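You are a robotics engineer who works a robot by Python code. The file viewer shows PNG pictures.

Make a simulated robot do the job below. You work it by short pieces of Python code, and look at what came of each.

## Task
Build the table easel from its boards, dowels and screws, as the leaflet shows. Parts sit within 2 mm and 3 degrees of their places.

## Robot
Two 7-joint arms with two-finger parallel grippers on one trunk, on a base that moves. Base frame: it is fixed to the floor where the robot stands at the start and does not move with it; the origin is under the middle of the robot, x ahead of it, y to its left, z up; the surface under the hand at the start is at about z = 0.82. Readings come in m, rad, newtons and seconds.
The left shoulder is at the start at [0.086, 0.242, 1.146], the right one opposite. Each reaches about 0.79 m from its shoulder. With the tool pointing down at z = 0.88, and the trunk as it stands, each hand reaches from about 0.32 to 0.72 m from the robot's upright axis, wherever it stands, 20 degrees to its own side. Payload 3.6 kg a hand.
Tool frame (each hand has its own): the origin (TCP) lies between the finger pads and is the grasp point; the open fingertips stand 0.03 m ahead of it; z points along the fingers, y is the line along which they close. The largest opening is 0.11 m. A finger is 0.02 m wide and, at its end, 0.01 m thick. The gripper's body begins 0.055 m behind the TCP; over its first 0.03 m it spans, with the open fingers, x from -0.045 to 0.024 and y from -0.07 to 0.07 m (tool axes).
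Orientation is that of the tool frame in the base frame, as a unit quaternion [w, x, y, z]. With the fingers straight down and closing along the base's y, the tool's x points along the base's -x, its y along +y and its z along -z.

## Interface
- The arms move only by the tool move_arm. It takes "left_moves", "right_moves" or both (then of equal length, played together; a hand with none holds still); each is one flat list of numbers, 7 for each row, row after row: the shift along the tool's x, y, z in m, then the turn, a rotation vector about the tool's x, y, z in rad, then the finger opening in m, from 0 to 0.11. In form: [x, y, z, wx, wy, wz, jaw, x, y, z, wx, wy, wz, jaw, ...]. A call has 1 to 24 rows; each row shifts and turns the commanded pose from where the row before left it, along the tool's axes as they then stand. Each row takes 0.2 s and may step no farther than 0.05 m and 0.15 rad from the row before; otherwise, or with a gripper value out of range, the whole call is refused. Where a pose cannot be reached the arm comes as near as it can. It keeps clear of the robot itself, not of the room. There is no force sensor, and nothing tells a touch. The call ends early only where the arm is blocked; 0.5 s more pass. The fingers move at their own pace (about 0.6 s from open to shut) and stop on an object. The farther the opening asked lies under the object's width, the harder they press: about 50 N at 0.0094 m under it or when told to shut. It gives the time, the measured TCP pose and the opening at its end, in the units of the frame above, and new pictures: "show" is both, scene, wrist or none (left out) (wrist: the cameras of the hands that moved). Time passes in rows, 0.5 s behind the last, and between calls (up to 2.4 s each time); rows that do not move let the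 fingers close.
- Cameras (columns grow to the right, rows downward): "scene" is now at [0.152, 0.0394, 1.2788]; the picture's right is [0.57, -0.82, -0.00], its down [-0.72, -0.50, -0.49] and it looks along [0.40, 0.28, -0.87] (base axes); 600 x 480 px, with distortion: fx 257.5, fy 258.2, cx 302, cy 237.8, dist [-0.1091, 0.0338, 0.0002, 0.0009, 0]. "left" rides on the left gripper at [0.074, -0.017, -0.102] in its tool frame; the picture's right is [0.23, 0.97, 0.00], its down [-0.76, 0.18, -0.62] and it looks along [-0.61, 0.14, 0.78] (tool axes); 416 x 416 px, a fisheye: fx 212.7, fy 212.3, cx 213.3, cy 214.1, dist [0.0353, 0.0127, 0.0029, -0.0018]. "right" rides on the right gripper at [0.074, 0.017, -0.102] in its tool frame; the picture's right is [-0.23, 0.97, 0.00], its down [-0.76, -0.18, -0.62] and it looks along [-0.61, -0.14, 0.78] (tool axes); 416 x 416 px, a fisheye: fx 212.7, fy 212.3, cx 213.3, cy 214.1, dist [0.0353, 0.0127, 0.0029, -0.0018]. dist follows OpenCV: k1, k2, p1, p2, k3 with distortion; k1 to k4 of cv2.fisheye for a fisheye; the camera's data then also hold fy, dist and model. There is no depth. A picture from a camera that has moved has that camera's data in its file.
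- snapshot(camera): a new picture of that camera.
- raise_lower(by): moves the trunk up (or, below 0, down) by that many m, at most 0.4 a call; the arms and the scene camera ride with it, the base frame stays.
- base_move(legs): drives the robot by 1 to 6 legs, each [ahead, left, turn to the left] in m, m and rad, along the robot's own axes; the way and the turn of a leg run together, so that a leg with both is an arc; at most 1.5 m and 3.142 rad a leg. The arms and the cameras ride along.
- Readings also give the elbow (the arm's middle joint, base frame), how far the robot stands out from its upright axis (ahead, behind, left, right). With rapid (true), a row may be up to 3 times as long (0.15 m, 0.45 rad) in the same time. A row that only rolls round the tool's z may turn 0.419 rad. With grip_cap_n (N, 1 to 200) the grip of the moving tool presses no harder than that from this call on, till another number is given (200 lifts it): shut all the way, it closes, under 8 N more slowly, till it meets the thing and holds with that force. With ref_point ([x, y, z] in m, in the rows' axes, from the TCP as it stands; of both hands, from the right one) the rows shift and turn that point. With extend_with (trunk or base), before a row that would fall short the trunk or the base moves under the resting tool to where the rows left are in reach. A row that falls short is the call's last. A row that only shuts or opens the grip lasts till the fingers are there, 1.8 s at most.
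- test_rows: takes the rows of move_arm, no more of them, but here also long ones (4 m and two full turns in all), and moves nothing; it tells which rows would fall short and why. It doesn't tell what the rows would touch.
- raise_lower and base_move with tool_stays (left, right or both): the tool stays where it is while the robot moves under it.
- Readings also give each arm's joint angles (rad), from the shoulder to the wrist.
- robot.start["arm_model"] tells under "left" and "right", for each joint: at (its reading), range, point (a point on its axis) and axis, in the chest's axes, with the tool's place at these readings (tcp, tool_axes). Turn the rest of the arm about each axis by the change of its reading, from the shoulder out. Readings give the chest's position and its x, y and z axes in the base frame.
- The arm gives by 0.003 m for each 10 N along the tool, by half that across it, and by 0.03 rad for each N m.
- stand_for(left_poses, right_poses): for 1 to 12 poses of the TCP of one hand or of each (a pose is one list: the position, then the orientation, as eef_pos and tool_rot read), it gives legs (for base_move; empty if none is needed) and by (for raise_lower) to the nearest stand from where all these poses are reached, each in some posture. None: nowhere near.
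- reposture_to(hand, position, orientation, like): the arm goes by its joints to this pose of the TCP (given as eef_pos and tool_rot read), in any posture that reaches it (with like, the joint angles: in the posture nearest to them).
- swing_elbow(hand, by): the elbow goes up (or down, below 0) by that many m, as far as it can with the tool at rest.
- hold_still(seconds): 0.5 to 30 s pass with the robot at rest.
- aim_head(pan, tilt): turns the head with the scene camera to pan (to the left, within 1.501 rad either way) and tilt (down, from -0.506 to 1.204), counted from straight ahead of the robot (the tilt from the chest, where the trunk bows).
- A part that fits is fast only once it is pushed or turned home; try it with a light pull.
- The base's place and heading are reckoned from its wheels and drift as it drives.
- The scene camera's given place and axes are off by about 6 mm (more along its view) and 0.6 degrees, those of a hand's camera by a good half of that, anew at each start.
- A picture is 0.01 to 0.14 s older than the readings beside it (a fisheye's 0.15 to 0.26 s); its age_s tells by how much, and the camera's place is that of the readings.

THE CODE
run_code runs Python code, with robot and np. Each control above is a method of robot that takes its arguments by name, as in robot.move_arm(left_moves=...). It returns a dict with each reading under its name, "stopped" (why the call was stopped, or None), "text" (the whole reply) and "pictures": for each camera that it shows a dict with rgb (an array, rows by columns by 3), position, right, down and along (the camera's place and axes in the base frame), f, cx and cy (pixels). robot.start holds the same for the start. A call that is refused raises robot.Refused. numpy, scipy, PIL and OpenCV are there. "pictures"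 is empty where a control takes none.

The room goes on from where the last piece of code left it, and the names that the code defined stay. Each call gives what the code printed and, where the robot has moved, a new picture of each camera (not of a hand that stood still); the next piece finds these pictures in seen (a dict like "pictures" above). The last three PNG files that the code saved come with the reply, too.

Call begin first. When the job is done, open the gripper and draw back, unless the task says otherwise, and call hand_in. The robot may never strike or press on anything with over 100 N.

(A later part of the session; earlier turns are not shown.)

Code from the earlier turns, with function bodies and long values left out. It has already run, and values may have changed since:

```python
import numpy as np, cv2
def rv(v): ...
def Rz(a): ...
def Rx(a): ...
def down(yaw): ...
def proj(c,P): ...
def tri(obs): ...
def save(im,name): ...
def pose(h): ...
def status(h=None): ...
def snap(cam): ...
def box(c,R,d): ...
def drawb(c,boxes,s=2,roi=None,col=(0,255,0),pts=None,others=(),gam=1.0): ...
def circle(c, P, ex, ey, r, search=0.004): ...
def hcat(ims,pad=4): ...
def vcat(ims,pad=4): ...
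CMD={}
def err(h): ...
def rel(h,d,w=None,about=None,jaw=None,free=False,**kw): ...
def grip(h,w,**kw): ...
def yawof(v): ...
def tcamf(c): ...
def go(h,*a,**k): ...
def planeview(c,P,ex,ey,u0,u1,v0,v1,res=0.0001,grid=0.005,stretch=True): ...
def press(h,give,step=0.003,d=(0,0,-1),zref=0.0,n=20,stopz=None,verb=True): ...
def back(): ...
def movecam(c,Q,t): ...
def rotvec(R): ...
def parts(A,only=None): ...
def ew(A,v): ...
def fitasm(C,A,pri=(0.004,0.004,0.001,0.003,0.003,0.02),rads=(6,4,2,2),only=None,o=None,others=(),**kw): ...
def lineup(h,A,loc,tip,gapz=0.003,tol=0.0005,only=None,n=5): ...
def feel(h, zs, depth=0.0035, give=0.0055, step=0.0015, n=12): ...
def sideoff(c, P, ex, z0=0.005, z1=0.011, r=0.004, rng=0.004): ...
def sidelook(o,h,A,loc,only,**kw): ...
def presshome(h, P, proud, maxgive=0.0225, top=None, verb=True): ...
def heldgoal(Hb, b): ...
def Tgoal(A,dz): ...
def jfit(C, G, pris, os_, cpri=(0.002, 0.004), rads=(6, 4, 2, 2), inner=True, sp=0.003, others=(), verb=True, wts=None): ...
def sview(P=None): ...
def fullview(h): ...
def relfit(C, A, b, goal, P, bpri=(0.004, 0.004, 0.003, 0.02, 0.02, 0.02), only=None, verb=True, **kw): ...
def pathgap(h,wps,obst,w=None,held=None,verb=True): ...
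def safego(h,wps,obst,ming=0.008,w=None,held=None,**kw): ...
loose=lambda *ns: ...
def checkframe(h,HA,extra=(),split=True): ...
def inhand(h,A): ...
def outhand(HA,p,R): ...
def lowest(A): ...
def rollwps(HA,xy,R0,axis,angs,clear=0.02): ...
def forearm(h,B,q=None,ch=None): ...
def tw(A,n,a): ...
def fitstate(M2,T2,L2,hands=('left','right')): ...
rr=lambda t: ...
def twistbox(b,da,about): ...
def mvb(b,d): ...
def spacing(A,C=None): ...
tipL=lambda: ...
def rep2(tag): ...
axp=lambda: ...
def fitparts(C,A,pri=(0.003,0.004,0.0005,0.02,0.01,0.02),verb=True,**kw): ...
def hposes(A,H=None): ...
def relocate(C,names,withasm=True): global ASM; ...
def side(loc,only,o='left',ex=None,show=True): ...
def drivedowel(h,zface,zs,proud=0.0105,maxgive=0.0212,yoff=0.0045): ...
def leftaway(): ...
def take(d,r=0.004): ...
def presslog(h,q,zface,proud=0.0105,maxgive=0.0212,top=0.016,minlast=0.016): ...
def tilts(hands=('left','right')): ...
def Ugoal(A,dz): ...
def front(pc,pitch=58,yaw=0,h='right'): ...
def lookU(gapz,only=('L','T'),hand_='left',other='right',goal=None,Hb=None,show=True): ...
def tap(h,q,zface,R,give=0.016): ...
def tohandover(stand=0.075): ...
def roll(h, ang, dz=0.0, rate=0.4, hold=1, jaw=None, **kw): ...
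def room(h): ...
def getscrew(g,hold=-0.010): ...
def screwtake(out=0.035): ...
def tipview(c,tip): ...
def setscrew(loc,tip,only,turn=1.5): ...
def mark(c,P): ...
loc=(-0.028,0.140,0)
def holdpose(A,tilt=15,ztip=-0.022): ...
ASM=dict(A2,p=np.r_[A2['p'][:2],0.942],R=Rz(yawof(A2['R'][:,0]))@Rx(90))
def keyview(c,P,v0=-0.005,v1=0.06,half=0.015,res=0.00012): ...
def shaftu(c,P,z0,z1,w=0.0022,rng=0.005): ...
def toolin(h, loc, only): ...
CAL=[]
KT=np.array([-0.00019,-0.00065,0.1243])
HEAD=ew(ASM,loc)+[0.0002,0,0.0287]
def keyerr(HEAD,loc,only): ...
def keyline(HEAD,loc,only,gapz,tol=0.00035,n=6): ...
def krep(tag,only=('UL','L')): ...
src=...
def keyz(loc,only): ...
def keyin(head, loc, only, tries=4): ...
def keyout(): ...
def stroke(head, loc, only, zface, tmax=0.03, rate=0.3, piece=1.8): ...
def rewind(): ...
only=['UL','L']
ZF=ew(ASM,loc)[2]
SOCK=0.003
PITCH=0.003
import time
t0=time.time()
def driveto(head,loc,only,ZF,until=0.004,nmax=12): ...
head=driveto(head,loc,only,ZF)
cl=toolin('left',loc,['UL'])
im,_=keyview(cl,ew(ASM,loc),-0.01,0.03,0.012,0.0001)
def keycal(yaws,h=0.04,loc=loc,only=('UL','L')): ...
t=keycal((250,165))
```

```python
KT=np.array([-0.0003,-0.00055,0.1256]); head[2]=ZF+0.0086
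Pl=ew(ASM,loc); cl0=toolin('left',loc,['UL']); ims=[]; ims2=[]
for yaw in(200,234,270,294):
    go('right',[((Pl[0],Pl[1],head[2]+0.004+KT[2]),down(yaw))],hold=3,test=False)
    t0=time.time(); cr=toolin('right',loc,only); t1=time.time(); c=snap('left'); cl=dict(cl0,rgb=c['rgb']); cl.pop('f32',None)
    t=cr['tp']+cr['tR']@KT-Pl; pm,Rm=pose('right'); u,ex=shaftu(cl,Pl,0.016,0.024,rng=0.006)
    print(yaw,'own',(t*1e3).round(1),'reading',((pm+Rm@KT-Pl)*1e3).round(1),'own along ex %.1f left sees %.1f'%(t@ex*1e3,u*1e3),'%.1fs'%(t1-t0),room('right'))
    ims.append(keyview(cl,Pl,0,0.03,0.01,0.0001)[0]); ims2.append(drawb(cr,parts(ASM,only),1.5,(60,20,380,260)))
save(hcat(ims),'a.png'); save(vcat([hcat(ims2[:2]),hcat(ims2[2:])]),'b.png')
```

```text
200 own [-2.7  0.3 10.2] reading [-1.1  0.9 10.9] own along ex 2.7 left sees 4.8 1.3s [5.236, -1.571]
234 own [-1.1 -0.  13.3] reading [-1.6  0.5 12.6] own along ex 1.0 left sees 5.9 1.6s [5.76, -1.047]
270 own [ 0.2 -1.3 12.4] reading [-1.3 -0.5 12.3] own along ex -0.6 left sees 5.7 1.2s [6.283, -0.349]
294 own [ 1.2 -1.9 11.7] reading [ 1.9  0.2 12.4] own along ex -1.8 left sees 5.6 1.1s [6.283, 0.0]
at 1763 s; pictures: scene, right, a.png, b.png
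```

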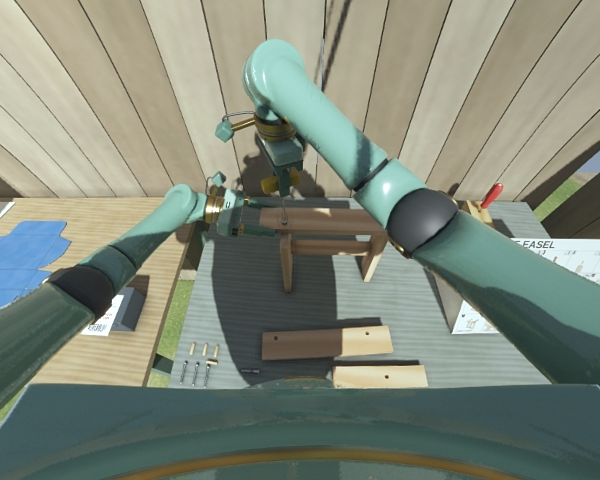

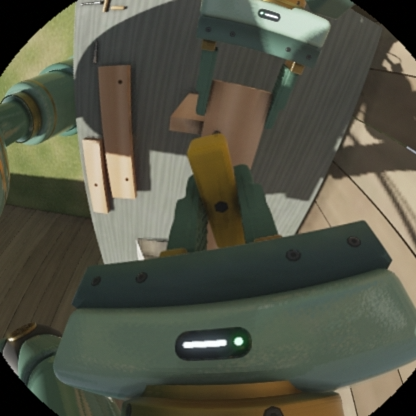

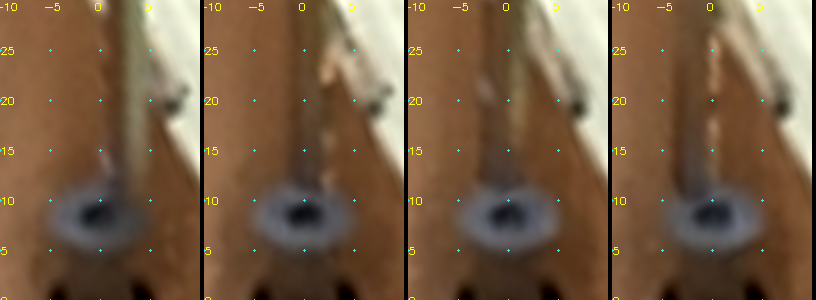

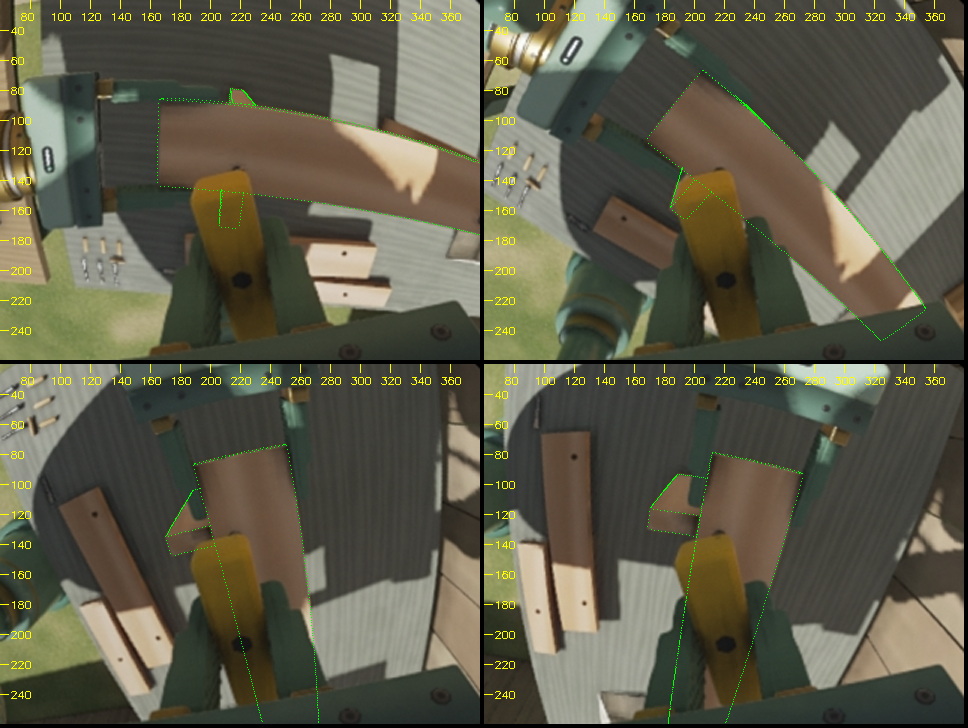

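```python
src='''
def markz(c):
    ct=tcamf(c); ct['rgb']=c['rgb']
    P2,sc,im=circle(ct,(0.0005,0,MZ[0]),(1,0,0),(0,1,0),0.0034,0.005)
    D=P2-ct['position']; t=(0.0005-ct['position'][0])/D[0]; return (ct['position']+D*t)[2],sc
def keyz(loc,only):
    c=toolin('right',loc,only); z,sc=markz(c)
    if sc>0.15 and abs(z-MZ[0])<0.006: MZ[0]=0.5*MZ[0]+0.5*z; KT[2]=MZ[0]+KLEN
    return c['tp']+c['tR']@KT
def keyin(head,loc,only,tries=4):
    for k in range(tries):
        for i in range(6):
            d=head-keyz(loc,only)
            if np.hypot(d[0],d[1])<0.00045 and abs(d[2]+0.002)<0.0014: break
            if i<5: rel('right',(d[0]*0.75,d[1]*0.75,0 if abs(d[2]+0.002)<0.0007 else d[2]+0.002),step=0.01,hold=2)
        p0=CMD['right'][0].copy(); rel('right',(0,0,d[2]-0.003),hold=1)
        d=head-keyz(loc,only); used=0; side=0
        while d[2]<0.0018 and used<1.1:
            if np.hypot(d[0],d[1])>0.0005 and side<2: rel('right',(d[0]*0.7,d[1]*0.7,0),hold=0); side+=1
            roll('right',0.36,rate=0.12); used+=0.36; d=head-keyz(loc,only)
            if d[2]<0.0018 and err('right')[0][2]<0.0015: rel('right',(0,0,-0.0012),hold=1); d=head-keyz(loc,only)
        if d[2]>=0.0018:
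            press('right',0.005,step=0.002,verb=False); return True,i,round(used,1),k
        print('   not in',(d*1e3).round(1),(err('right')[0]*1e3).round(1)); rel('right',(0,0,0.002+p0[2]-CMD['right'][0][2]),hold=0); rel('right',p0-CMD['right'][0],hold=0); roll('right',-used)
    return False,i,used,k
'''
open('helpers26.py','w').write(src); exec(src)
MZ=[-0.0037]
print([ (round(markz(c)[0]*1e3,2),round(markz(c)[1],2)) for c in [x[0] for x in CAL]+[cr]])
```

```text
[(np.float64(-3.16), 0.26), (np.float64(-3.16), 0.27), (np.float64(-3.16), 0.27), (np.float64(-3.57), 0.25), (np.float64(-1.38), 0.34)]
at 1763 s; pictures: none, as the robot has not moved
```

```python
KLEN=0.1274; MZ[0]=-0.0014; KT[2]=MZ[0]+KLEN
roll('right',0.42,rate=0.2)
r=keyin(head,loc,only); print(r)
if r[0]:
    h2,tw_=stroke(head,loc,only,ZF,tmax=0.05); head[2]=0.5*h2[2]+0.5*(head[2]-0.0027)
    head=driveto(head,loc,only,ZF,until=0.004,nmax=1)
print(KT*1e3)
cl=toolin('left',loc,['UL']); im,_=keyview(cl,ew(ASM,loc),-0.01,0.03,0.012,0.0001); save(im,'a.png')
```

```text
(True, 2, 0.7, 0)
  turned 5.1 head 6.8 (by pitch 6.1) twist 35 give [-1.5 -0.4  3.8] off [-0.5 -0.3]
(True, 2, 0, 0)  turned 5.3 head 4.7 (by pitch 3.8) twist 37 give [-2.7  0.2  3.5] off [0.4 0.5]
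[ -0.3     -0.55   125.9323]
at 1789 s; pictures: scene, right, a.png
```

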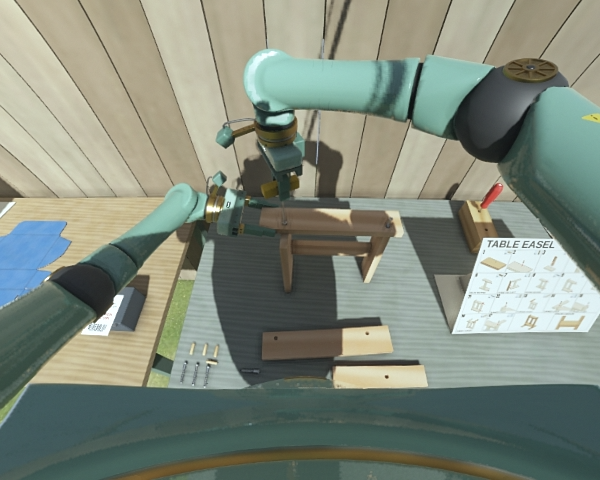

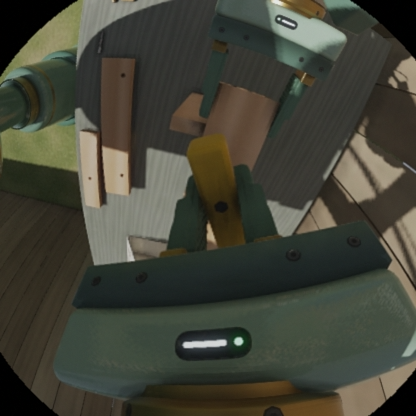

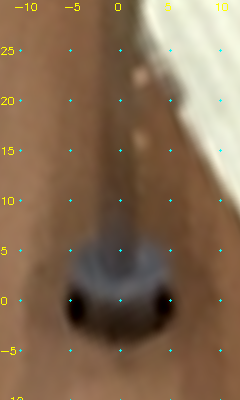

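```python
def finish(head,loc,only,ZF,base,step=0.1,rise=0.016):
    log=[]; turned=0
    while room('right')[0]>0.6:
        roll('right',step,rate=0.15,hold=0); turned+=step; e,w=err('right'); log.append('%.0f'%(w[2]*1e3))
        if w[2]>base+rise: break
        if e[2]<0.003: press('right',0.005,step=0.002,verb=False)
    t=keyz(loc,only); print('  twist',' '.join(log),'| turned %.1f head %.1f (by pitch %.1f)'%(turned,(t[2]+SOCK-ZF)*1e3,(head[2]-turned*PITCH/6.283-ZF)*1e3),'left',(err('left')[1]*1e3).round(0))
    return np.r_[head[:2],head[2]-turned*PITCH/6.283],w[2]>base+rise
head[2]=ZF+0.0035
rewind(); r=keyin(head,loc,only); print(r)
if r[0]:
    roll('right',3.0,rate=0.3); head[2]-=0.0014; print(err('right'))
    head,done=finish(head,loc,only,ZF,0.040,step=0.12)
cl=toolin('left',loc,['UL']); im,_=keyview(cl,ew(ASM,loc),-0.01,0.02,0.012,0.0001); save(im,'a.png')
```

```text
(True, 5, 0, 0)
(array([-0.002 , -0.0002,  0.0029]), array([0.0014, 0.0162, 0.035 ]))
  twist 37 36 28 33 35 33 36 32 33 31 34 30 34 34 35 33 35 36 36 | turned 2.3 head 1.5 (by pitch 1.0) left [ -2.   1. -11.]
at 1815 s; pictures: scene, a.png
```

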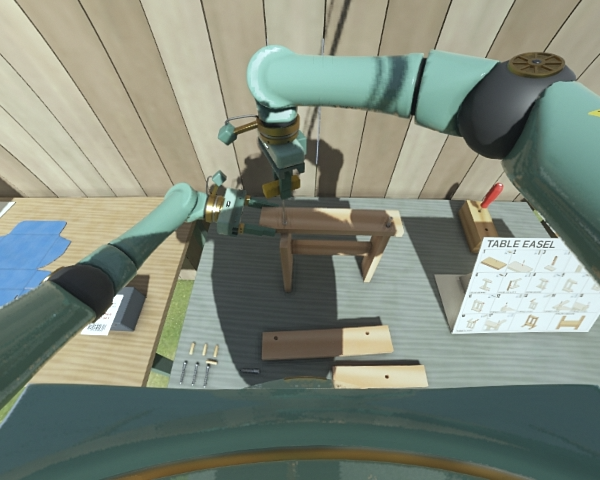

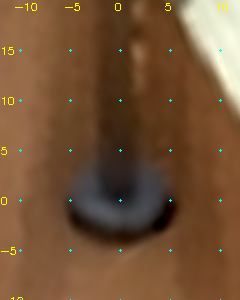

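```python
head[2]=ZF+0.0009
rewind(); r=keyin(head,loc,only); print(r)
if r[0]: head,done=finish(head,loc,only,ZF,0.036,step=0.08); print(done)
cl=toolin('left',loc,['UL']); im,_=keyview(cl,ew(ASM,loc),-0.01,0.02,0.012,0.0001); save(im,'a.png')
```

```text
(True, 5, 1.1, 0)
  twist 38 40 40 40 38 37 37 40 40 36 39 37 40 42 38 39 44 44 41 46 38 46 42 46 42 44 40 44 42 44 40 40 45 45 43 52 42 45 49 53 | turned 3.2 head -0.2 (by pitch -0.6) left [  0.  -6. -20.]
True
at 1856 s; pictures: scene, right, a.png
```

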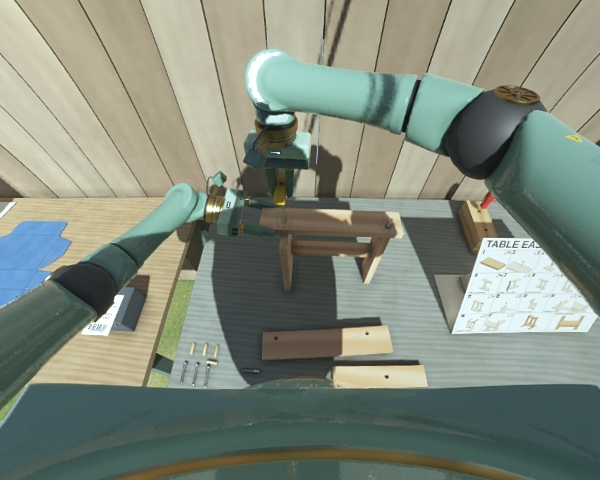

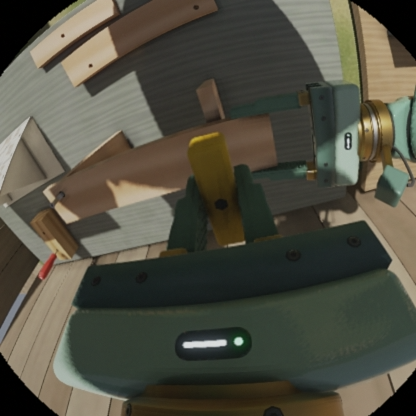

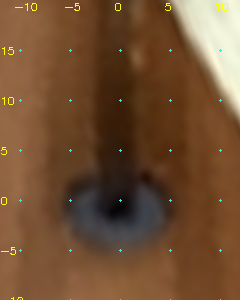

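```python
print(KT*1e3,room('right'))
head,done=finish(head,loc,only,ZF,0.048,step=0.06,rise=0.017); print(done)
cl=toolin('left',loc,['UL']); im,_=keyview(cl,ew(ASM,loc),-0.01,0.02,0.012,0.0001); save(im,'a.png')
```

```text
[ -0.3     -0.55   129.6504] [1.571, -5.061]
  twist 64 64 68 | turned 0.2 head -0.9 (by pitch -0.7) left [  1.  -6. -32.]
True
at 1857 s; pictures: scene, right, a.png
```

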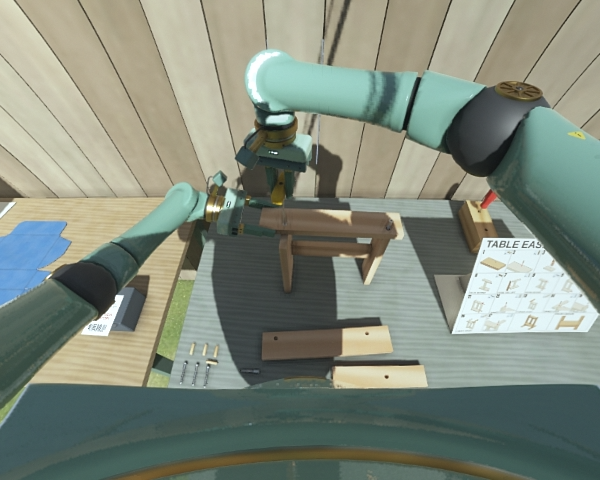

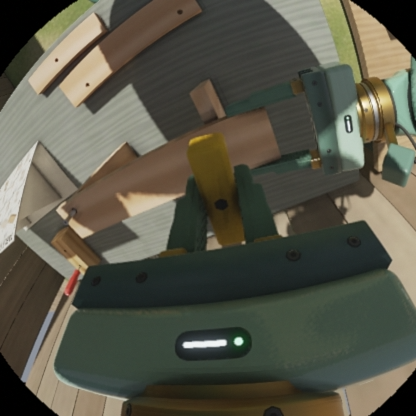

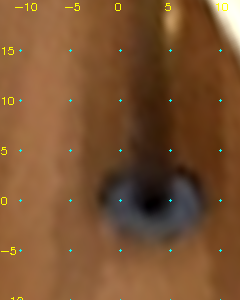

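```python
src='''
def untwist():
    for i in range(4):
        w=err('right')[1][2]
        if w<0.006: break
        roll('right',-min(0.12,w*1.6+0.015),rate=0.1,hold=0)
    roll('right',-0.025,rate=0.1,hold=0)
def rewind():
    y0=CMD['right'][1].copy(); untwist(); keyout(); n=int((-room('right')[1]-0.25)/(np.pi/3)); roll('right',-n*np.pi/3,rate=0.4)
def refit(hands=('right','left'),verb=True,scene=True):
    global ASM
    C=[fullview(h) for h in hands]+([sview()] if scene else []); B=parts(ASM,[n for n in ASM['has'] if n!='M'])
    if 'right' in hands and HELDKEY[0]: c=C[hands.index('right')]; c['G']=c['G']+[box(c['tp']+c['tR']@[0,0,0.009],c['tR'],(0.08,0.024,0.028))]
    G,C2,cov=jfit(C,[B],[(0.008,0.008,0.0004,0.002,0.002,0.04)],[B[0]['c']],others=parts(ASM,['M']),rads=(10,7,4,2,2),cpri=(0.001,0.003),verb=verb)
    Q=G[0][0]['R']@B[0]['R'].T; Qz=Rz(np.degrees(rotvec(Q)[2])); m=np.mean([b['c'] for b in B],0); m2=np.mean([b['c'] for b in G[0]],0); m2[2]=m[2]
    ASM=dict(ASM,p=m2+Qz@(ASM['p']-m),R=Qz@ASM['R']); print('  frame',ASM['p'],'moved',((m2-m)*1e3).round(1),'turned %.1f'%np.degrees(rotvec(Q)[2])); return C2
'''
open('helpers27.py','w').write(src); exec(src); HELDKEY=[True]
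untwist(); print(err('right'),err('left')); keyout(); rel('right',(0,0,0.06),free=True,step=0.02)
loc=(-0.028,0.140,0.2448); only=['UL','T']; P=ew(ASM,loc)
go('right',[((P[0],P[1],1.29),down(90))],step=0.03,hold=3); C2=refit()
cr=toolin('right',loc,only); P=ew(ASM,loc); save(hcat([drawb(cr,parts(ASM),3,(130,40,300,200)),keyview(toolin('left',(-0.028,0.140,0),['UL']),ew(ASM,(-0.028,0.14,0)),-0.012,0.012,0.012,0.00006)[0]]),'a.png')
```

```text
(array([-0.0022,  0.001 ,  0.0042]), array([ 0.0034,  0.0062, -0.0015])) (array([-0.001 , -0.0003, -0.0009]), array([ 0.0046, -0.0055, -0.0142]))
  jfit v0g0:145/0.39 v1g0:234/0.11 v2g0:437/0.15
  frame [0.5171 0.3019 0.942 ] moved [-1.2 -0.2  0. ] turned -0.2
at 1866 s; pictures: scene, right, a.png
```

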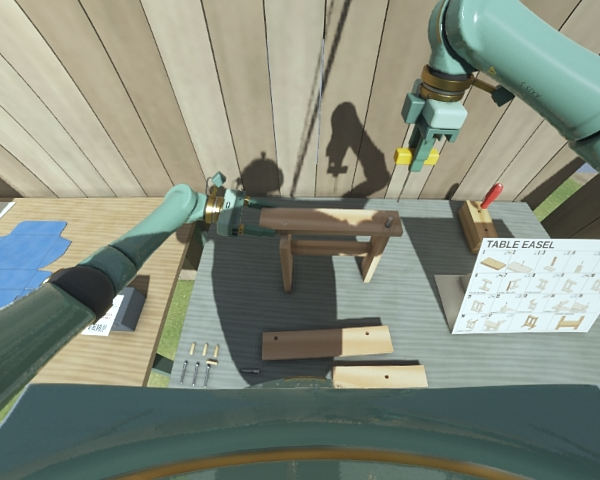

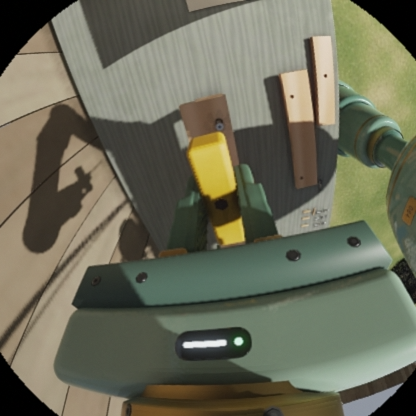

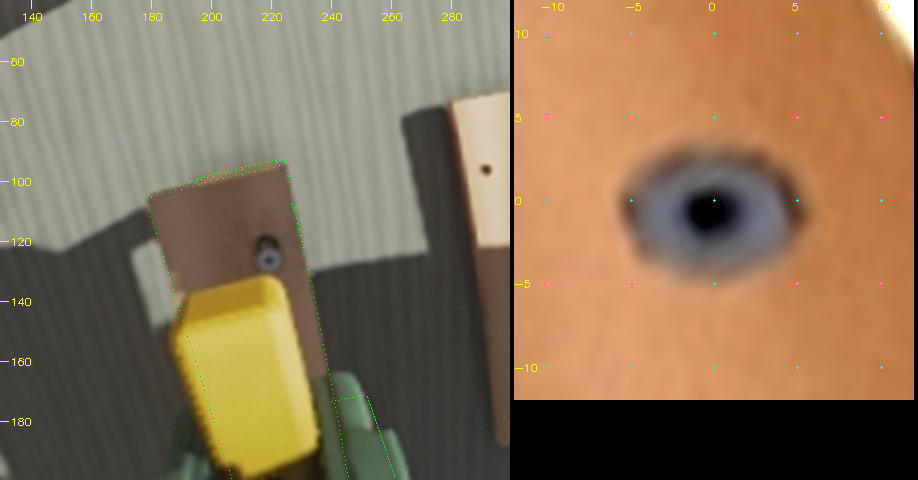

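```python
def findhead(loc,only,yaws=(90,180),h0=0.027):
    P=ew(ASM,loc); obs=[]; ims=[]
    for yaw in yaws:
        go('right',[((P[0],P[1],P[2]+h0+KT[2]+0.05),down(yaw))],hold=3); cr=toolin('right',loc,only)
        P2,sc,im=circle(cr,P+[0,0,h0],(1,0,0),(0,1,0),0.002,0.003); obs.append((cr,proj(cr,P2)[0])); ims.append(im); print(yaw,((P2-P)*1e3).round(1),round(sc,2))
    Q,res_=tri(obs); print('head',((Q-P)*1e3).round(1),res_); return Q,hcat(ims)
Q,im=findhead(loc,only,(90,180,270)); print(room('right'))
ims=[]
for yaw in(270,240,210):
    go('right',[((P[0],P[1],P[2]+0.027+KT[2]+0.008),down(yaw))],hold=3,test=False)
    c=fullview('right'); c['G']=c['G']+[box(c['tp']+c['tR']@[0,0,0.011],c['tR'],(0.08,0.024,0.026))]
    A2=fitasm([c],ASM,pri=(0.003,0.003,0.0008,0.003,0.003,0.008),only=only,o=P,inner=True,sp=0.002,rads=(5,3,2,2)); ims.append(drawb(c,parts(A2,only),2,(100,60,330,260)))
save(vcat([im,hcat(ims)]),'a.png')
```

```text
90 [ 0.5  0.1 27. ] 0.37
180 [ 0.  -0.7 27. ] 0.21
270 [ 0.1 -1.3 27. ] 0.33
head [ 0.4 -0.7 29.4] [0.0001, 0.0003, 0.0002]
[6.283, -0.524]
  fit n 182/182 med 0.14 in 0.99 e [-0.7  2.5  1.6  2.1 -0.5 -2.4] sd [0.2 0.4 0.5 2.9 3.  1.7]
  fit n 601/604 med 0.11 in 1.00 e [ 0.2  3.1  1.3  3.3 -5.6 -3.7] sd [0.1 0.3 0.5 2.7 0.9 0.9]
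  fit n 710/736 med 0.39 in 0.72 e [ 1.2  2.6  0.5  1.2  2.4 -1.5] sd [0.1 0.2 0.5 1.8 1.5 0.9]
at 1878 s; pictures: scene, right, a.png
```

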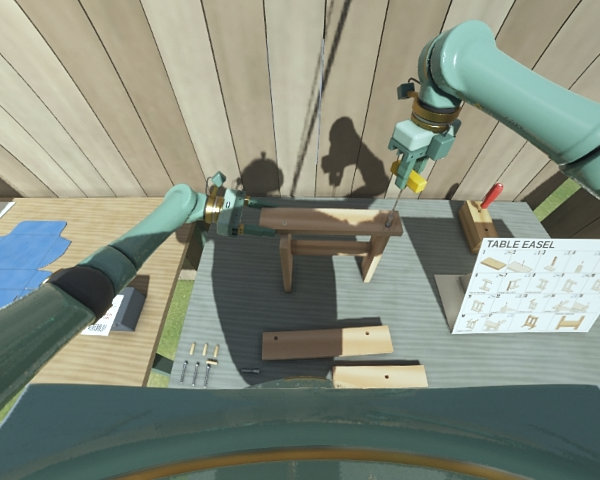

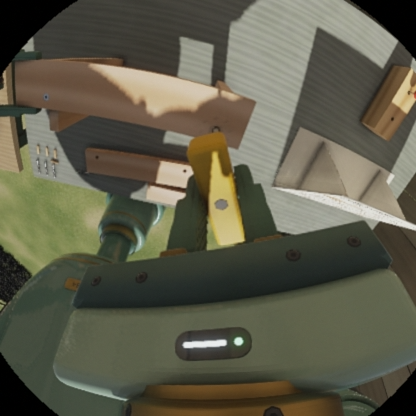

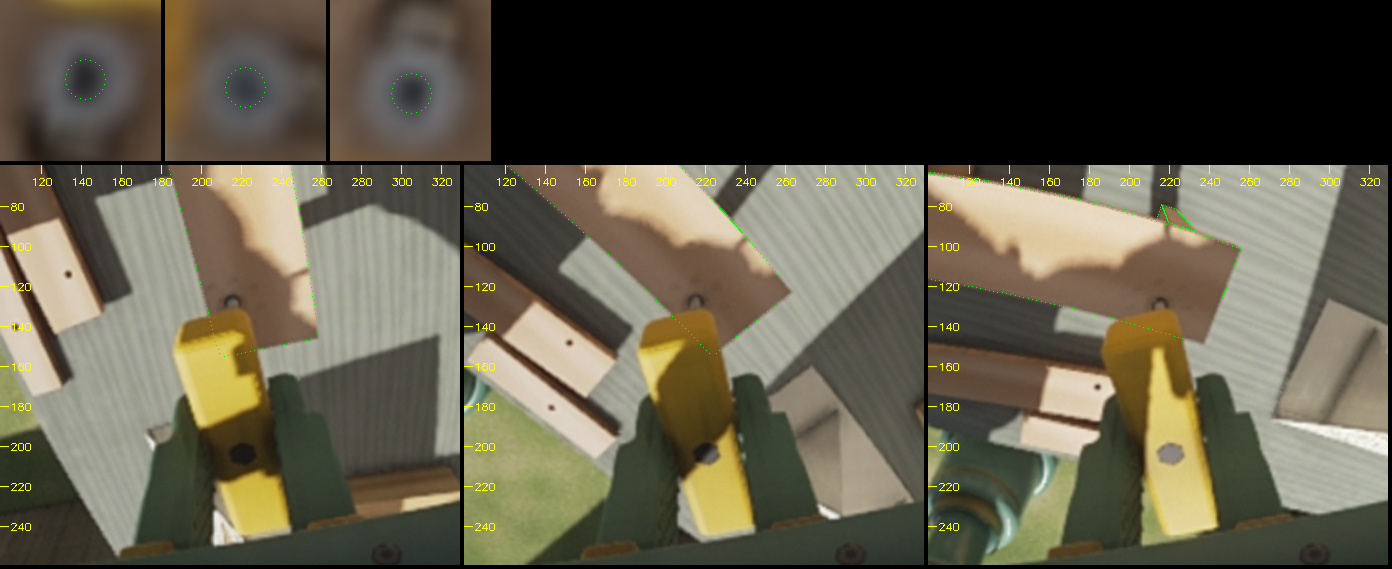

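```python
ZF=P[2]; head=np.array([P[0]+0.0003,P[1]-0.0006,ZF+0.0292]); t0=time.time()
go('right',[((P[0],P[1]+0.002,ZF+0.029+KT[2]+0.005),down(268))],hold=2,test=False)
r=keyin(head,loc,only); print(r)
if r[0]:
    h2,tw_=stroke(head,loc,only,ZF); head[2]=0.5*h2[2]+0.5*(head[2]-0.0027)
    head=driveto(head,loc,only,ZF,nmax=4)
print(KT*1e3,time.time()-t0)
cl=toolin('left',loc,['UL']); im,_=keyview(cl,ew(ASM,loc),-0.01,0.04,0.02,0.00015); save(im,'a.png')
```

```text
not in [-0.3 -0.8  1.5] [ 0.4 -0.7  1.6]
   not in [-0.5 -1.5  1.1] [-0.9  0.2  2.4]
   not in [ 0.1 -1.7  1.5] [-0.3 -0.   2.4]
   not in [ 0.  -1.1  1.1] [-0.3  0.1  3.7]
(False, 1, 1.44, 3)
[ -0.3     -0.55   129.1835] 238.17097330093384
at 1922 s; pictures: scene, right, a.png
```

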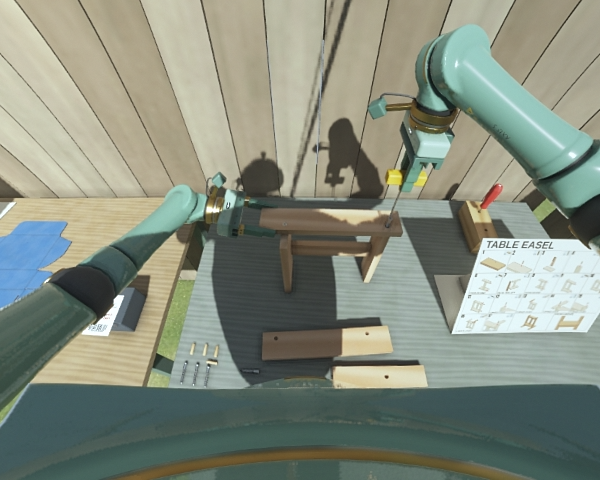

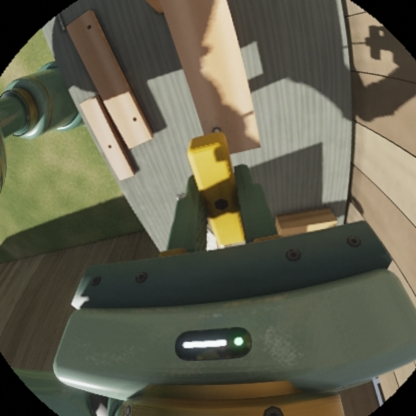

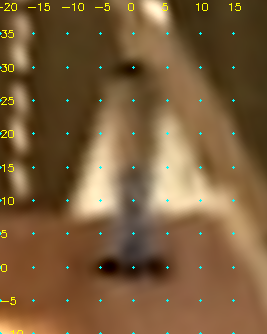

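```python
rel('right',(0,0,0.025),hold=0); locL=(-0.028,0.140,0)
t=keycal((255,165),loc=locL,only=('UL','L')); print(t*1e3,KT*1e3)
```

```text
255 0.2999999999999444 [ 0.  -1.2 41.1]
165 -2.0000000000000417 [-0.7 -0.6 39. ]
[ 2.5046 -0.583 ] [ -0.3     -0.55   129.1835]
at 1928 s; pictures: scene, right, a.png
```

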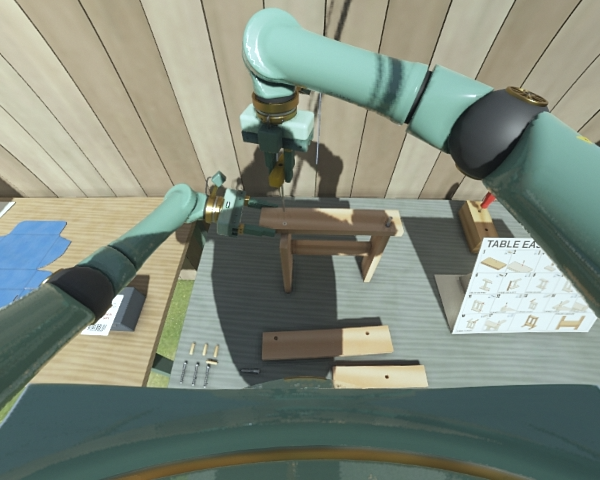

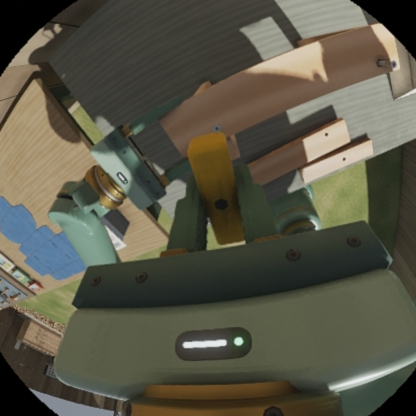

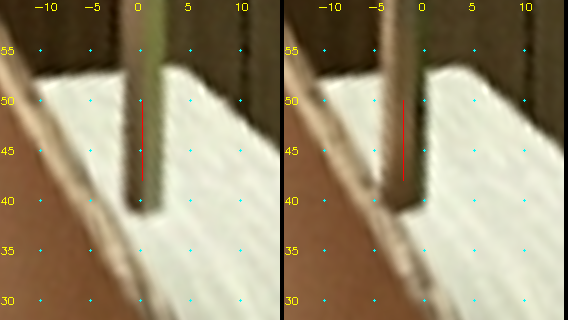

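```python
src='''
def keyin(head,loc,only,dxs=(0,0.0012,-0.0012,0.0024,-0.0024)):
    x0=KT[0]
    for k,dx in enumerate(dxs):
        KT[0]=x0+dx
        for i in range(5):
            d=head-keyz(loc,only)
            if np.hypot(d[0],d[1])<0.0005 and abs(d[2]+0.002)<0.0015: break
            if i<4: rel('right',(d[0]*0.75,d[1]*0.75,0 if abs(d[2]+0.002)<0.0007 else d[2]+0.002),step=0.01,hold=1)
        p0=CMD['right'][0].copy(); rel('right',(0,0,d[2]-0.003),hold=1)
        d=head-keyz(loc,only); used=0; side=0
        while d[2]<0.0018 and used<1.05:
            if np.hypot(d[0],d[1])>0.0005 and side<2: rel('right',(d[0]*0.7,d[1]*0.7,0),hold=0); side+=1
            roll('right',0.36,rate=0.12,hold=0); used+=0.36; d=head-keyz(loc,only)
            if d[2]<0.0018 and err('right')[0][2]<0.0015: rel('right',(0,0,-0.0012),hold=1); d=head-keyz(loc,only)
        if d[2]>=0.0018:
            press('right',0.005,step=0.002,verb=False); return True,i,round(used,1),k
        print('   not in',(d*1e3).round(1),(err('right')[0]*1e3).round(1)); rel('right',(0,0,0.002+p0[2]-CMD['right'][0][2]),hold=0); rel('right',p0-CMD['right'][0],hold=0); roll('right',-used)
    KT[0]=x0; return False,i,used,k
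def rewind(head=None,loc=None,only=None):
    untwist()
    if head is not None:
        c=toolin('right',loc,only); t=(head-c['tp'])@c['tR']
        if abs(t[0]-KT[0])>0.0007 and abs(t[1]-KT[1])<0.0012: print('   tip x %.1f -> %.1f'%(KT[0]*1e3,t[0]*1e3)); KT[0]+=0.7*(t[0]-KT[0])
    keyout(); n=int((-room('right')[1]-0.25)/(np.pi/3)); roll('right',-n*np.pi/3,rate=0.4,hold=0)
def driveto(head,loc,only,ZF,until=0.003,nmax=12):
    for s in range(nmax):
        if head[2]-ZF<until: break
        rewind(head,loc,only); r=keyin(head,loc,only); print(r,end='')
        if not r[0]: break
        h2,tw_=stroke(head,loc,only,ZF,tmax=0.05,rate=0.35,piece=2.7); head=np.r_[head[:2],0.4*(h2[2]-0.0004)+0.6*(head[2]-0.0025)]
        if tw_>0.05 or abs(h2[2]-head[2])>0.0018: print('check'); break
    return head
'''
open('helpers28.py','w').write(src); exec(src)
KT[:2]=[0.0025,-0.00058]; head[2]=ZF+0.0294; t0=time.time()
go('right',[((P[0],P[1],ZF+0.045+KT[2]),down(240))],hold=0,test=False); go('right',[((P[0]-0.001,P[1],ZF+0.029+KT[2]+0.004),down(262))],hold=2,test=False)
r=keyin(head,loc,only); print(r)
if r[0]:
    h2,tw_=stroke(head,loc,only,ZF); head[2]=0.5*h2[2]+0.5*(head[2]-0.0027)
    head=driveto(head,loc,only,ZF,nmax=3)
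print(KT*1e3,time.time()-t0)
cl=toolin('left',loc,['UL']); im,_=keyview(cl,ew(ASM,loc),-0.01,0.04,0.02,0.00015); save(im,'a.png')
```

```text
(True, 4, 0, 0)
  turned 5.9 head 26.4 (by pitch 26.6) twist 10 give [ 0.5 -0.6  3.7] off [ 0.2 -0. ]
   not in [-2.   1.1 -0.5] [1.2 0.3 2. ]
(True, 2, 0.4, 1)  turned 4.9 head 23.0 (by pitch 24.2) twist 5 give [ 0.1 -0.2  1.5] off [-0.3  0.6]
   tip x 3.7 -> 2.6
(True, 4, 0, 0)  turned 5.3 head 21.5 (by pitch 20.9) twist 15 give [ 0.3 -0.6  4. ] off [-0.3 -0.1]
   tip x 3.0 -> 4.5
(True, 3, 0.4, 0)  turned 4.9 head 18.3 (by pitch 18.7) twist 11 give [0.1 0.3 1.9] off [-0.5  1.6]
[  4.0187  -0.58   128.989 ] 285.6500310897827
at 1994 s; pictures: scene, right, a.png
```

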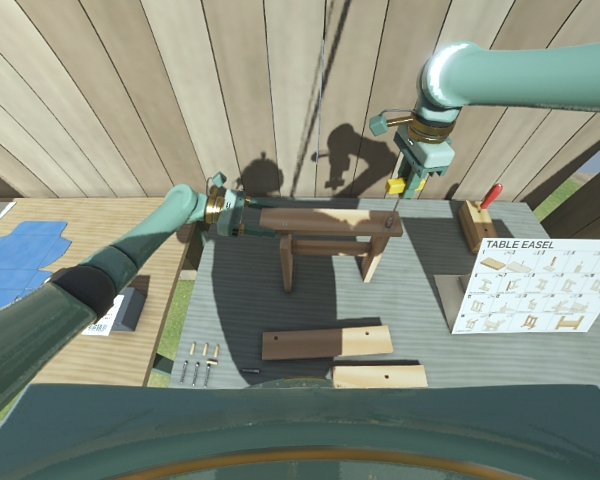

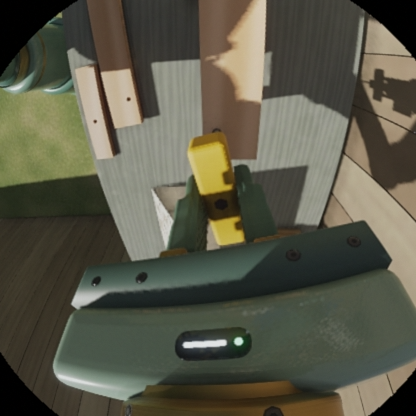

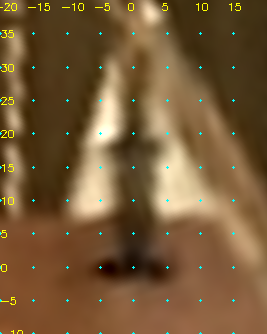

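```python
def upright(head,loc,only):
    for i in range(3):
        c=toolin('right',loc,only); t=(head-c['tp'])@c['tR']; print('   socket in tool',(t*1e3).round(1),'give',(err('right')[0]*1e3).round(1))
        if abs(t[0])<0.0006: break
        rel('right',c['tR'][:,0]*t[0]*1.0,step=0.002,hold=1)
    KT[0]=t[0]
untwist(); press('right',0.004,step=0.0015,verb=False); upright(head,loc,only)
t0=time.time(); head=driveto(head,loc,only,ZF,nmax=4); print(KT*1e3,time.time()-t0)
cl=toolin('left',loc,['UL']); im,_=keyview(cl,ew(ASM,loc),-0.01,0.04,0.02,0.00015); save(im,'a.png')
```

```text
socket in tool [  2.4  -0.4 126.3] give [ 0.3 -1.   5.8]
   socket in tool [  3.2  -0.1 126.5] give [ 0.3 -0.5  5.2]
   socket in tool [  4.1   0.1 126.3] give [ 1.6 -2.8  5. ]
   not in [-2.3  2.3 -0.6] [ 0.2 -1.5  3.3]
   not in [-3.   2.7 -1.4] [-0.6  0.9  2.3]
(True, 2, 0.4, 2)  turned 4.9 head 15.3 (by pitch 15.9) twist 15 give [-0.7 -1.1  2. ] off [-0.6  1.7]
   tip x 2.9 -> 0.2
(True, 4, 0.4, 0)  turned 4.9 head 13.5 (by pitch 13.1) twist 16 give [-0.9 -1.5  4.1] off [-0.2  0.5]
(True, 1, 0, 0)  turned 5.3 head 12.0 (by pitch 10.5) twist 25 give [-0.4  0.2  3.3] off [-1.   0.5]
(True, 3, 0, 0)  turned 5.3 head 9.0 (by pitch 8.4) twist 26 give [-1.  -0.7  3.1] off [-0.3 -0.9]
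[  0.9891  -0.58   128.7249] 316.31763195991516
at 2066 s; pictures: scene, right, a.png
```

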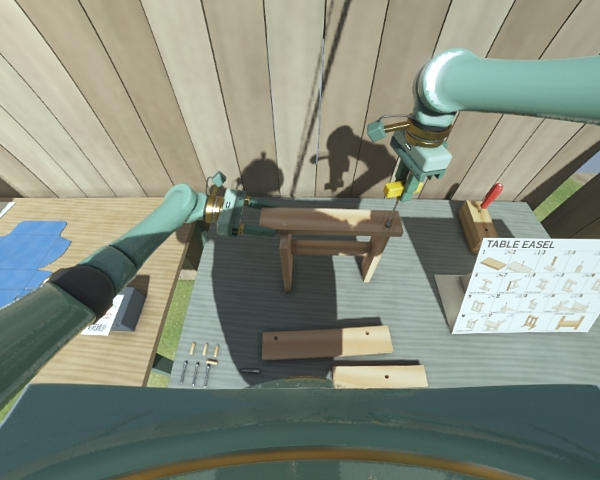

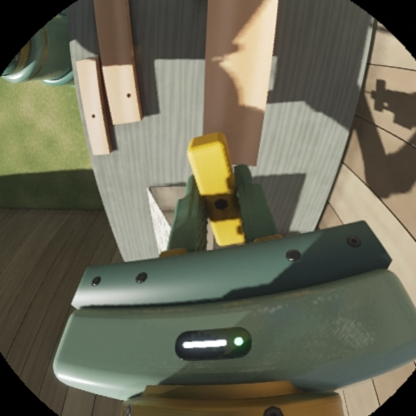

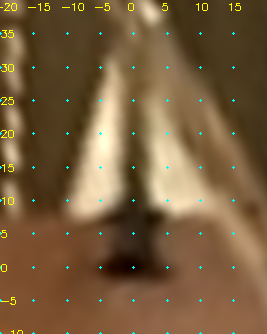

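```python
src='''
def toolin(h,loc,only,track=True):
    global ASM
    c=fullview(h)
    if h=='right' and HELDKEY[0]: c['G']=c['G']+[box(c['tp']+c['tR']@[0.001,0,MZ[0]+0.011],c['tR'],(0.082,0.024,0.028))]
    o=ew(ASM,loc); A2=fitasm([c],ASM,pri=(0.004,0.004,0.001,0.003,0.003,0.015),only=only,o=o,inner=True,sp=0.003,verb=False,rads=(7,4,2,2))
    if track and h=='right':
        d=(ew(A2,loc)-o)*[0.6,0.6,0]; Qz=Rz(0.6*np.degrees(rotvec(A2['R']@ASM['R'].T)[2])); ASM=dict(ASM,p=o+d+Qz@(ASM['p']-o),R=Qz@ASM['R'])
    Q=ASM['R']@A2['R'].T; t=ASM['p']-Q@A2['p']; return movecam(c,Q,t)
SC={}   # the screw in work: loc, only, off (of its head from the hole), h (head over the face)
def keyd():
    # the head's middle from the key's tip; also the socket in the tool frame
    c=toolin('right',SC['loc'],SC['only']); z,sc=markz(c)
    if sc>0.15 and abs(z-MZ[0])<0.005: MZ[0]=0.6*MZ[0]+0.4*z; KT[2]=MZ[0]+KLEN
    head=ew(ASM,SC['loc'])+np.r_[SC['off'],SC['h']]; SC['t']=(head-c['tp'])@c['tR']
    return head-(c['tp']+c['tR']@KT)
def keyin(dxs=(0,0.001,-0.001,0.002,-0.002)):
    x0=KT[0]
    for k,dx in enumerate(dxs):
        KT[0]=x0+dx
        for i in range(5):
            d=keyd()
            if np.hypot(d[0],d[1])<0.0005 and abs(d[2]+0.002)<0.0015: break
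            if i<4: rel('right',(d[0]*0.75,d[1]*0.75,0 if abs(d[2]+0.002)<0.0007 else d[2]+0.002),step=0.01,hold=1)
        p0=CMD['right'][0].copy(); rel('right',(0,0,d[2]-0.003),hold=1)
        d=keyd(); used=0; side=0
        while d[2]<0.0018 and used<1.05:
            if np.hypot(d[0],d[1])>0.0005 and side<2: rel('right',(d[0]*0.7,d[1]*0.7,0),hold=0); side+=1
            roll('right',0.36,rate=0.12,hold=0); used+=0.36; d=keyd()
            if d[2]<0.0018 and err('right')[0][2]<0.0015: rel('right',(0,0,-0.0012),hold=1); d=keyd()
        if d[2]>=0.0018:
            press('right',0.005,step=0.002,verb=False); return True,i,round(used,1),k
        print('   not in',(d*1e3).round(1),(err('right')[0]*1e3).round(1)); rel('right',(0,0,0.002+p0[2]-CMD['right'][0][2]),hold=0); rel('right',p0-CMD['right'][0],hold=0); roll('right',-used)
    KT[0]=x0; return False,i,used,k
def turn(a,rate=0.35):
    # about the key's tip if that is off the axis
    if np.hypot(KT[0],KT[1])>0.0015:
        p,R=CMD['right']; tp=p+R@KT; n=int(np.ceil(a/0.14)); go('right',[(tp-R@rv([0,0,a*(i+1)/n])@KT,R@rv([0,0,a*(i+1)/n])) for i in range(n)],rstep=0.145,hold=1,test=False,free=False)
    else: roll('right',a,rate=rate)
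def stroke(tmax=0.05,piece=2.7,most=9):
    tw=0; turned=0
    while room('right')[0]>0.75 and turned<most-0.01:
        a=min(piece,room('right')[0]-0.55,most-turned); turn(a); turned+=a; e,w=err('right'); tw=w[2]
        if tw>tmax: break
        if e[2]<0.003: press('right',0.005,step=0.002,verb=False)
    d=keyd(); seen=SC['h']-d[2]+SOCK-0.0004; exp=SC['h']-turned*PITCH/6.283; SC['h']=0.35*seen+0.65*exp
    print('  turned %.1f head %.1f (by pitch %.1f) twist %.0f give'%(turned,seen*1e3,exp*1e3,tw*1e3),(e*1e3).round(1),'socket',(SC['t']*1e3).round(1)[:2])
    return tw<tmax and abs(seen-exp)<0.0025
def rewind():
    untwist(); keyd(); t=SC['t']
    if abs(t[0]-KT[0])>0.0006 and abs(t[1]-KT[1])<0.0012: print('   tip x %.1f -> %.1f'%(KT[0]*1e3,t[0]*1e3)); KT[0]+=0.6*(t[0]-KT[0])
    keyout(); n=int((-room('right')[1]-0.25)/(np.pi/3)); p,R=CMD['right']; tp=p+R@KT; roll('right',-n*np.pi/3,rate=0.4,hold=0); p,R=CMD['right']; rel('right',tp-p-R@KT,hold=0)
def driveto(until=0.0015,nmax=12):
    for s in range(nmax):
        if SC['h']<until+0.0003: return True
        rewind(); r=keyin(); print(r,end='')
        if not r[0] or not stroke(most=(SC['h']-until+0.0005)/PITCH*6.283): print('check'); return False
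    return True
def finish(base=0.040,step=0.08,rise=0.020):
    log=[]; turned=0; w=err('right')[1]
    while room('right')[0]>0.6:
        turn(step*(1.6 if SC['h']-turned*PITCH/6.283>0.0004 else 1),0.15); turned+=step*(1.6 if SC['h']-turned*PITCH/6.283>0.0004 else 1); e,w=err('right'); log.append('%.0f'%(w[2]*1e3))
        if w[2]>base+rise: break
        if e[2]<0.003: press('right',0.005,step=0.002,verb=False)
    d=keyd(); seen=SC['h']-d[2]+SOCK-0.0004; SC['h']-=turned*PITCH/6.283
    print('  twist',' '.join(log),'| turned %.1f head %.1f (by pitch %.1f)'%(turned,seen*1e3,SC['h']*1e3),'left',(err('left')[1]*1e3).round(0))
    return w[2]>base+rise
'''
open('helpers29.py','w').write(src); exec(src)
C2=refit(); SC.update(loc=loc,only=only,off=[0.0002,-0.0003],h=0.0081)
for i in range(2): print(keyd()*1e3,SC['t']*1e3)
t0=time.time(); ok=driveto(); print(KT*1e3,time.time()-t0)
cl=toolin('left',loc,['UL']); im,_=keyview(cl,ew(ASM,loc),-0.01,0.04,0.02,0.00015); save(im,'a.png')
```

```text
jfit v0g0:107/0.12 v1g0:239/0.16 v2g0:435/0.15
  frame [0.5166 0.3021 0.942 ] moved [-1.4  0.4  0. ] turned -0.5
[0.247  2.0652 2.2194] [  2.9035   0.1978 126.549 ]
[0.2635 3.2878 2.3033] [  4.0789   0.5339 126.5142]
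(True, 4, 0, 0)  turned 5.3 head 2.0 (by pitch 5.6) twist 4 give [-0.8 -0.9  4.6] socket [30.5  8.8]
check
[  0.9891  -0.58   128.8372] 56.90400242805481
at 2082 s; pictures: scene, right, a.png
```

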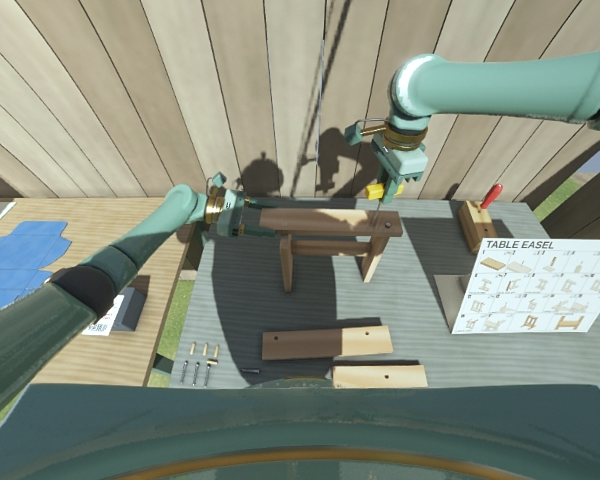

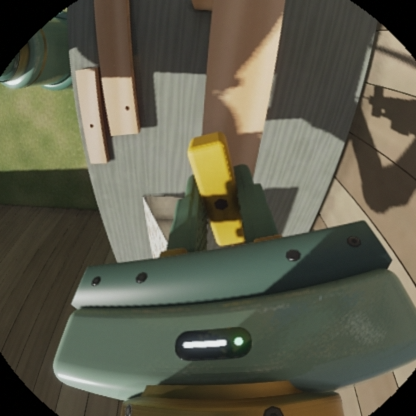

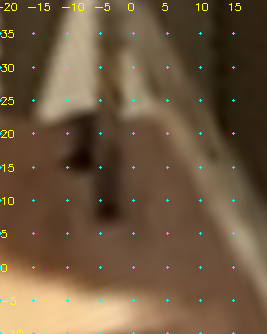

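```python
rel('right',(0,0,0.035),hold=0,step=0.015); print(ASM['p'],yawof(ASM['R'][:,0]))
ASM=dict(ASM,p=np.array([0.5166,0.3021,0.942]),R=Rz(-0.9)@Rx(90)); P=ew(ASM,loc)
go('right',[((P[0],P[1],1.27),down(0)),((P[0],P[1],1.27),down(90)),((P[0],P[1],1.27),down(180))],hold=3); C2=refit(); P=ew(ASM,loc)
cr=toolin('right',loc,only,track=False); save(hcat([drawb(cr,parts(ASM),4,(120,70,300,190)),planeview(cr,P,(0,-1,0),(1,0,0),-0.06,0.04,-0.025,0.055,0.00015,0.01)]),'a.png')
```

```text
[0.5264 0.3652 0.942 ] -2.176975014441958
  jfit v0g0:718/0.27 v1g0:232/0.15 v2g0:440/0.15
  frame [0.5169 0.302  0.942 ] moved [ 0.9 -0.2  0. ] turned 0.3
at 2092 s; pictures: scene, right, a.png
```

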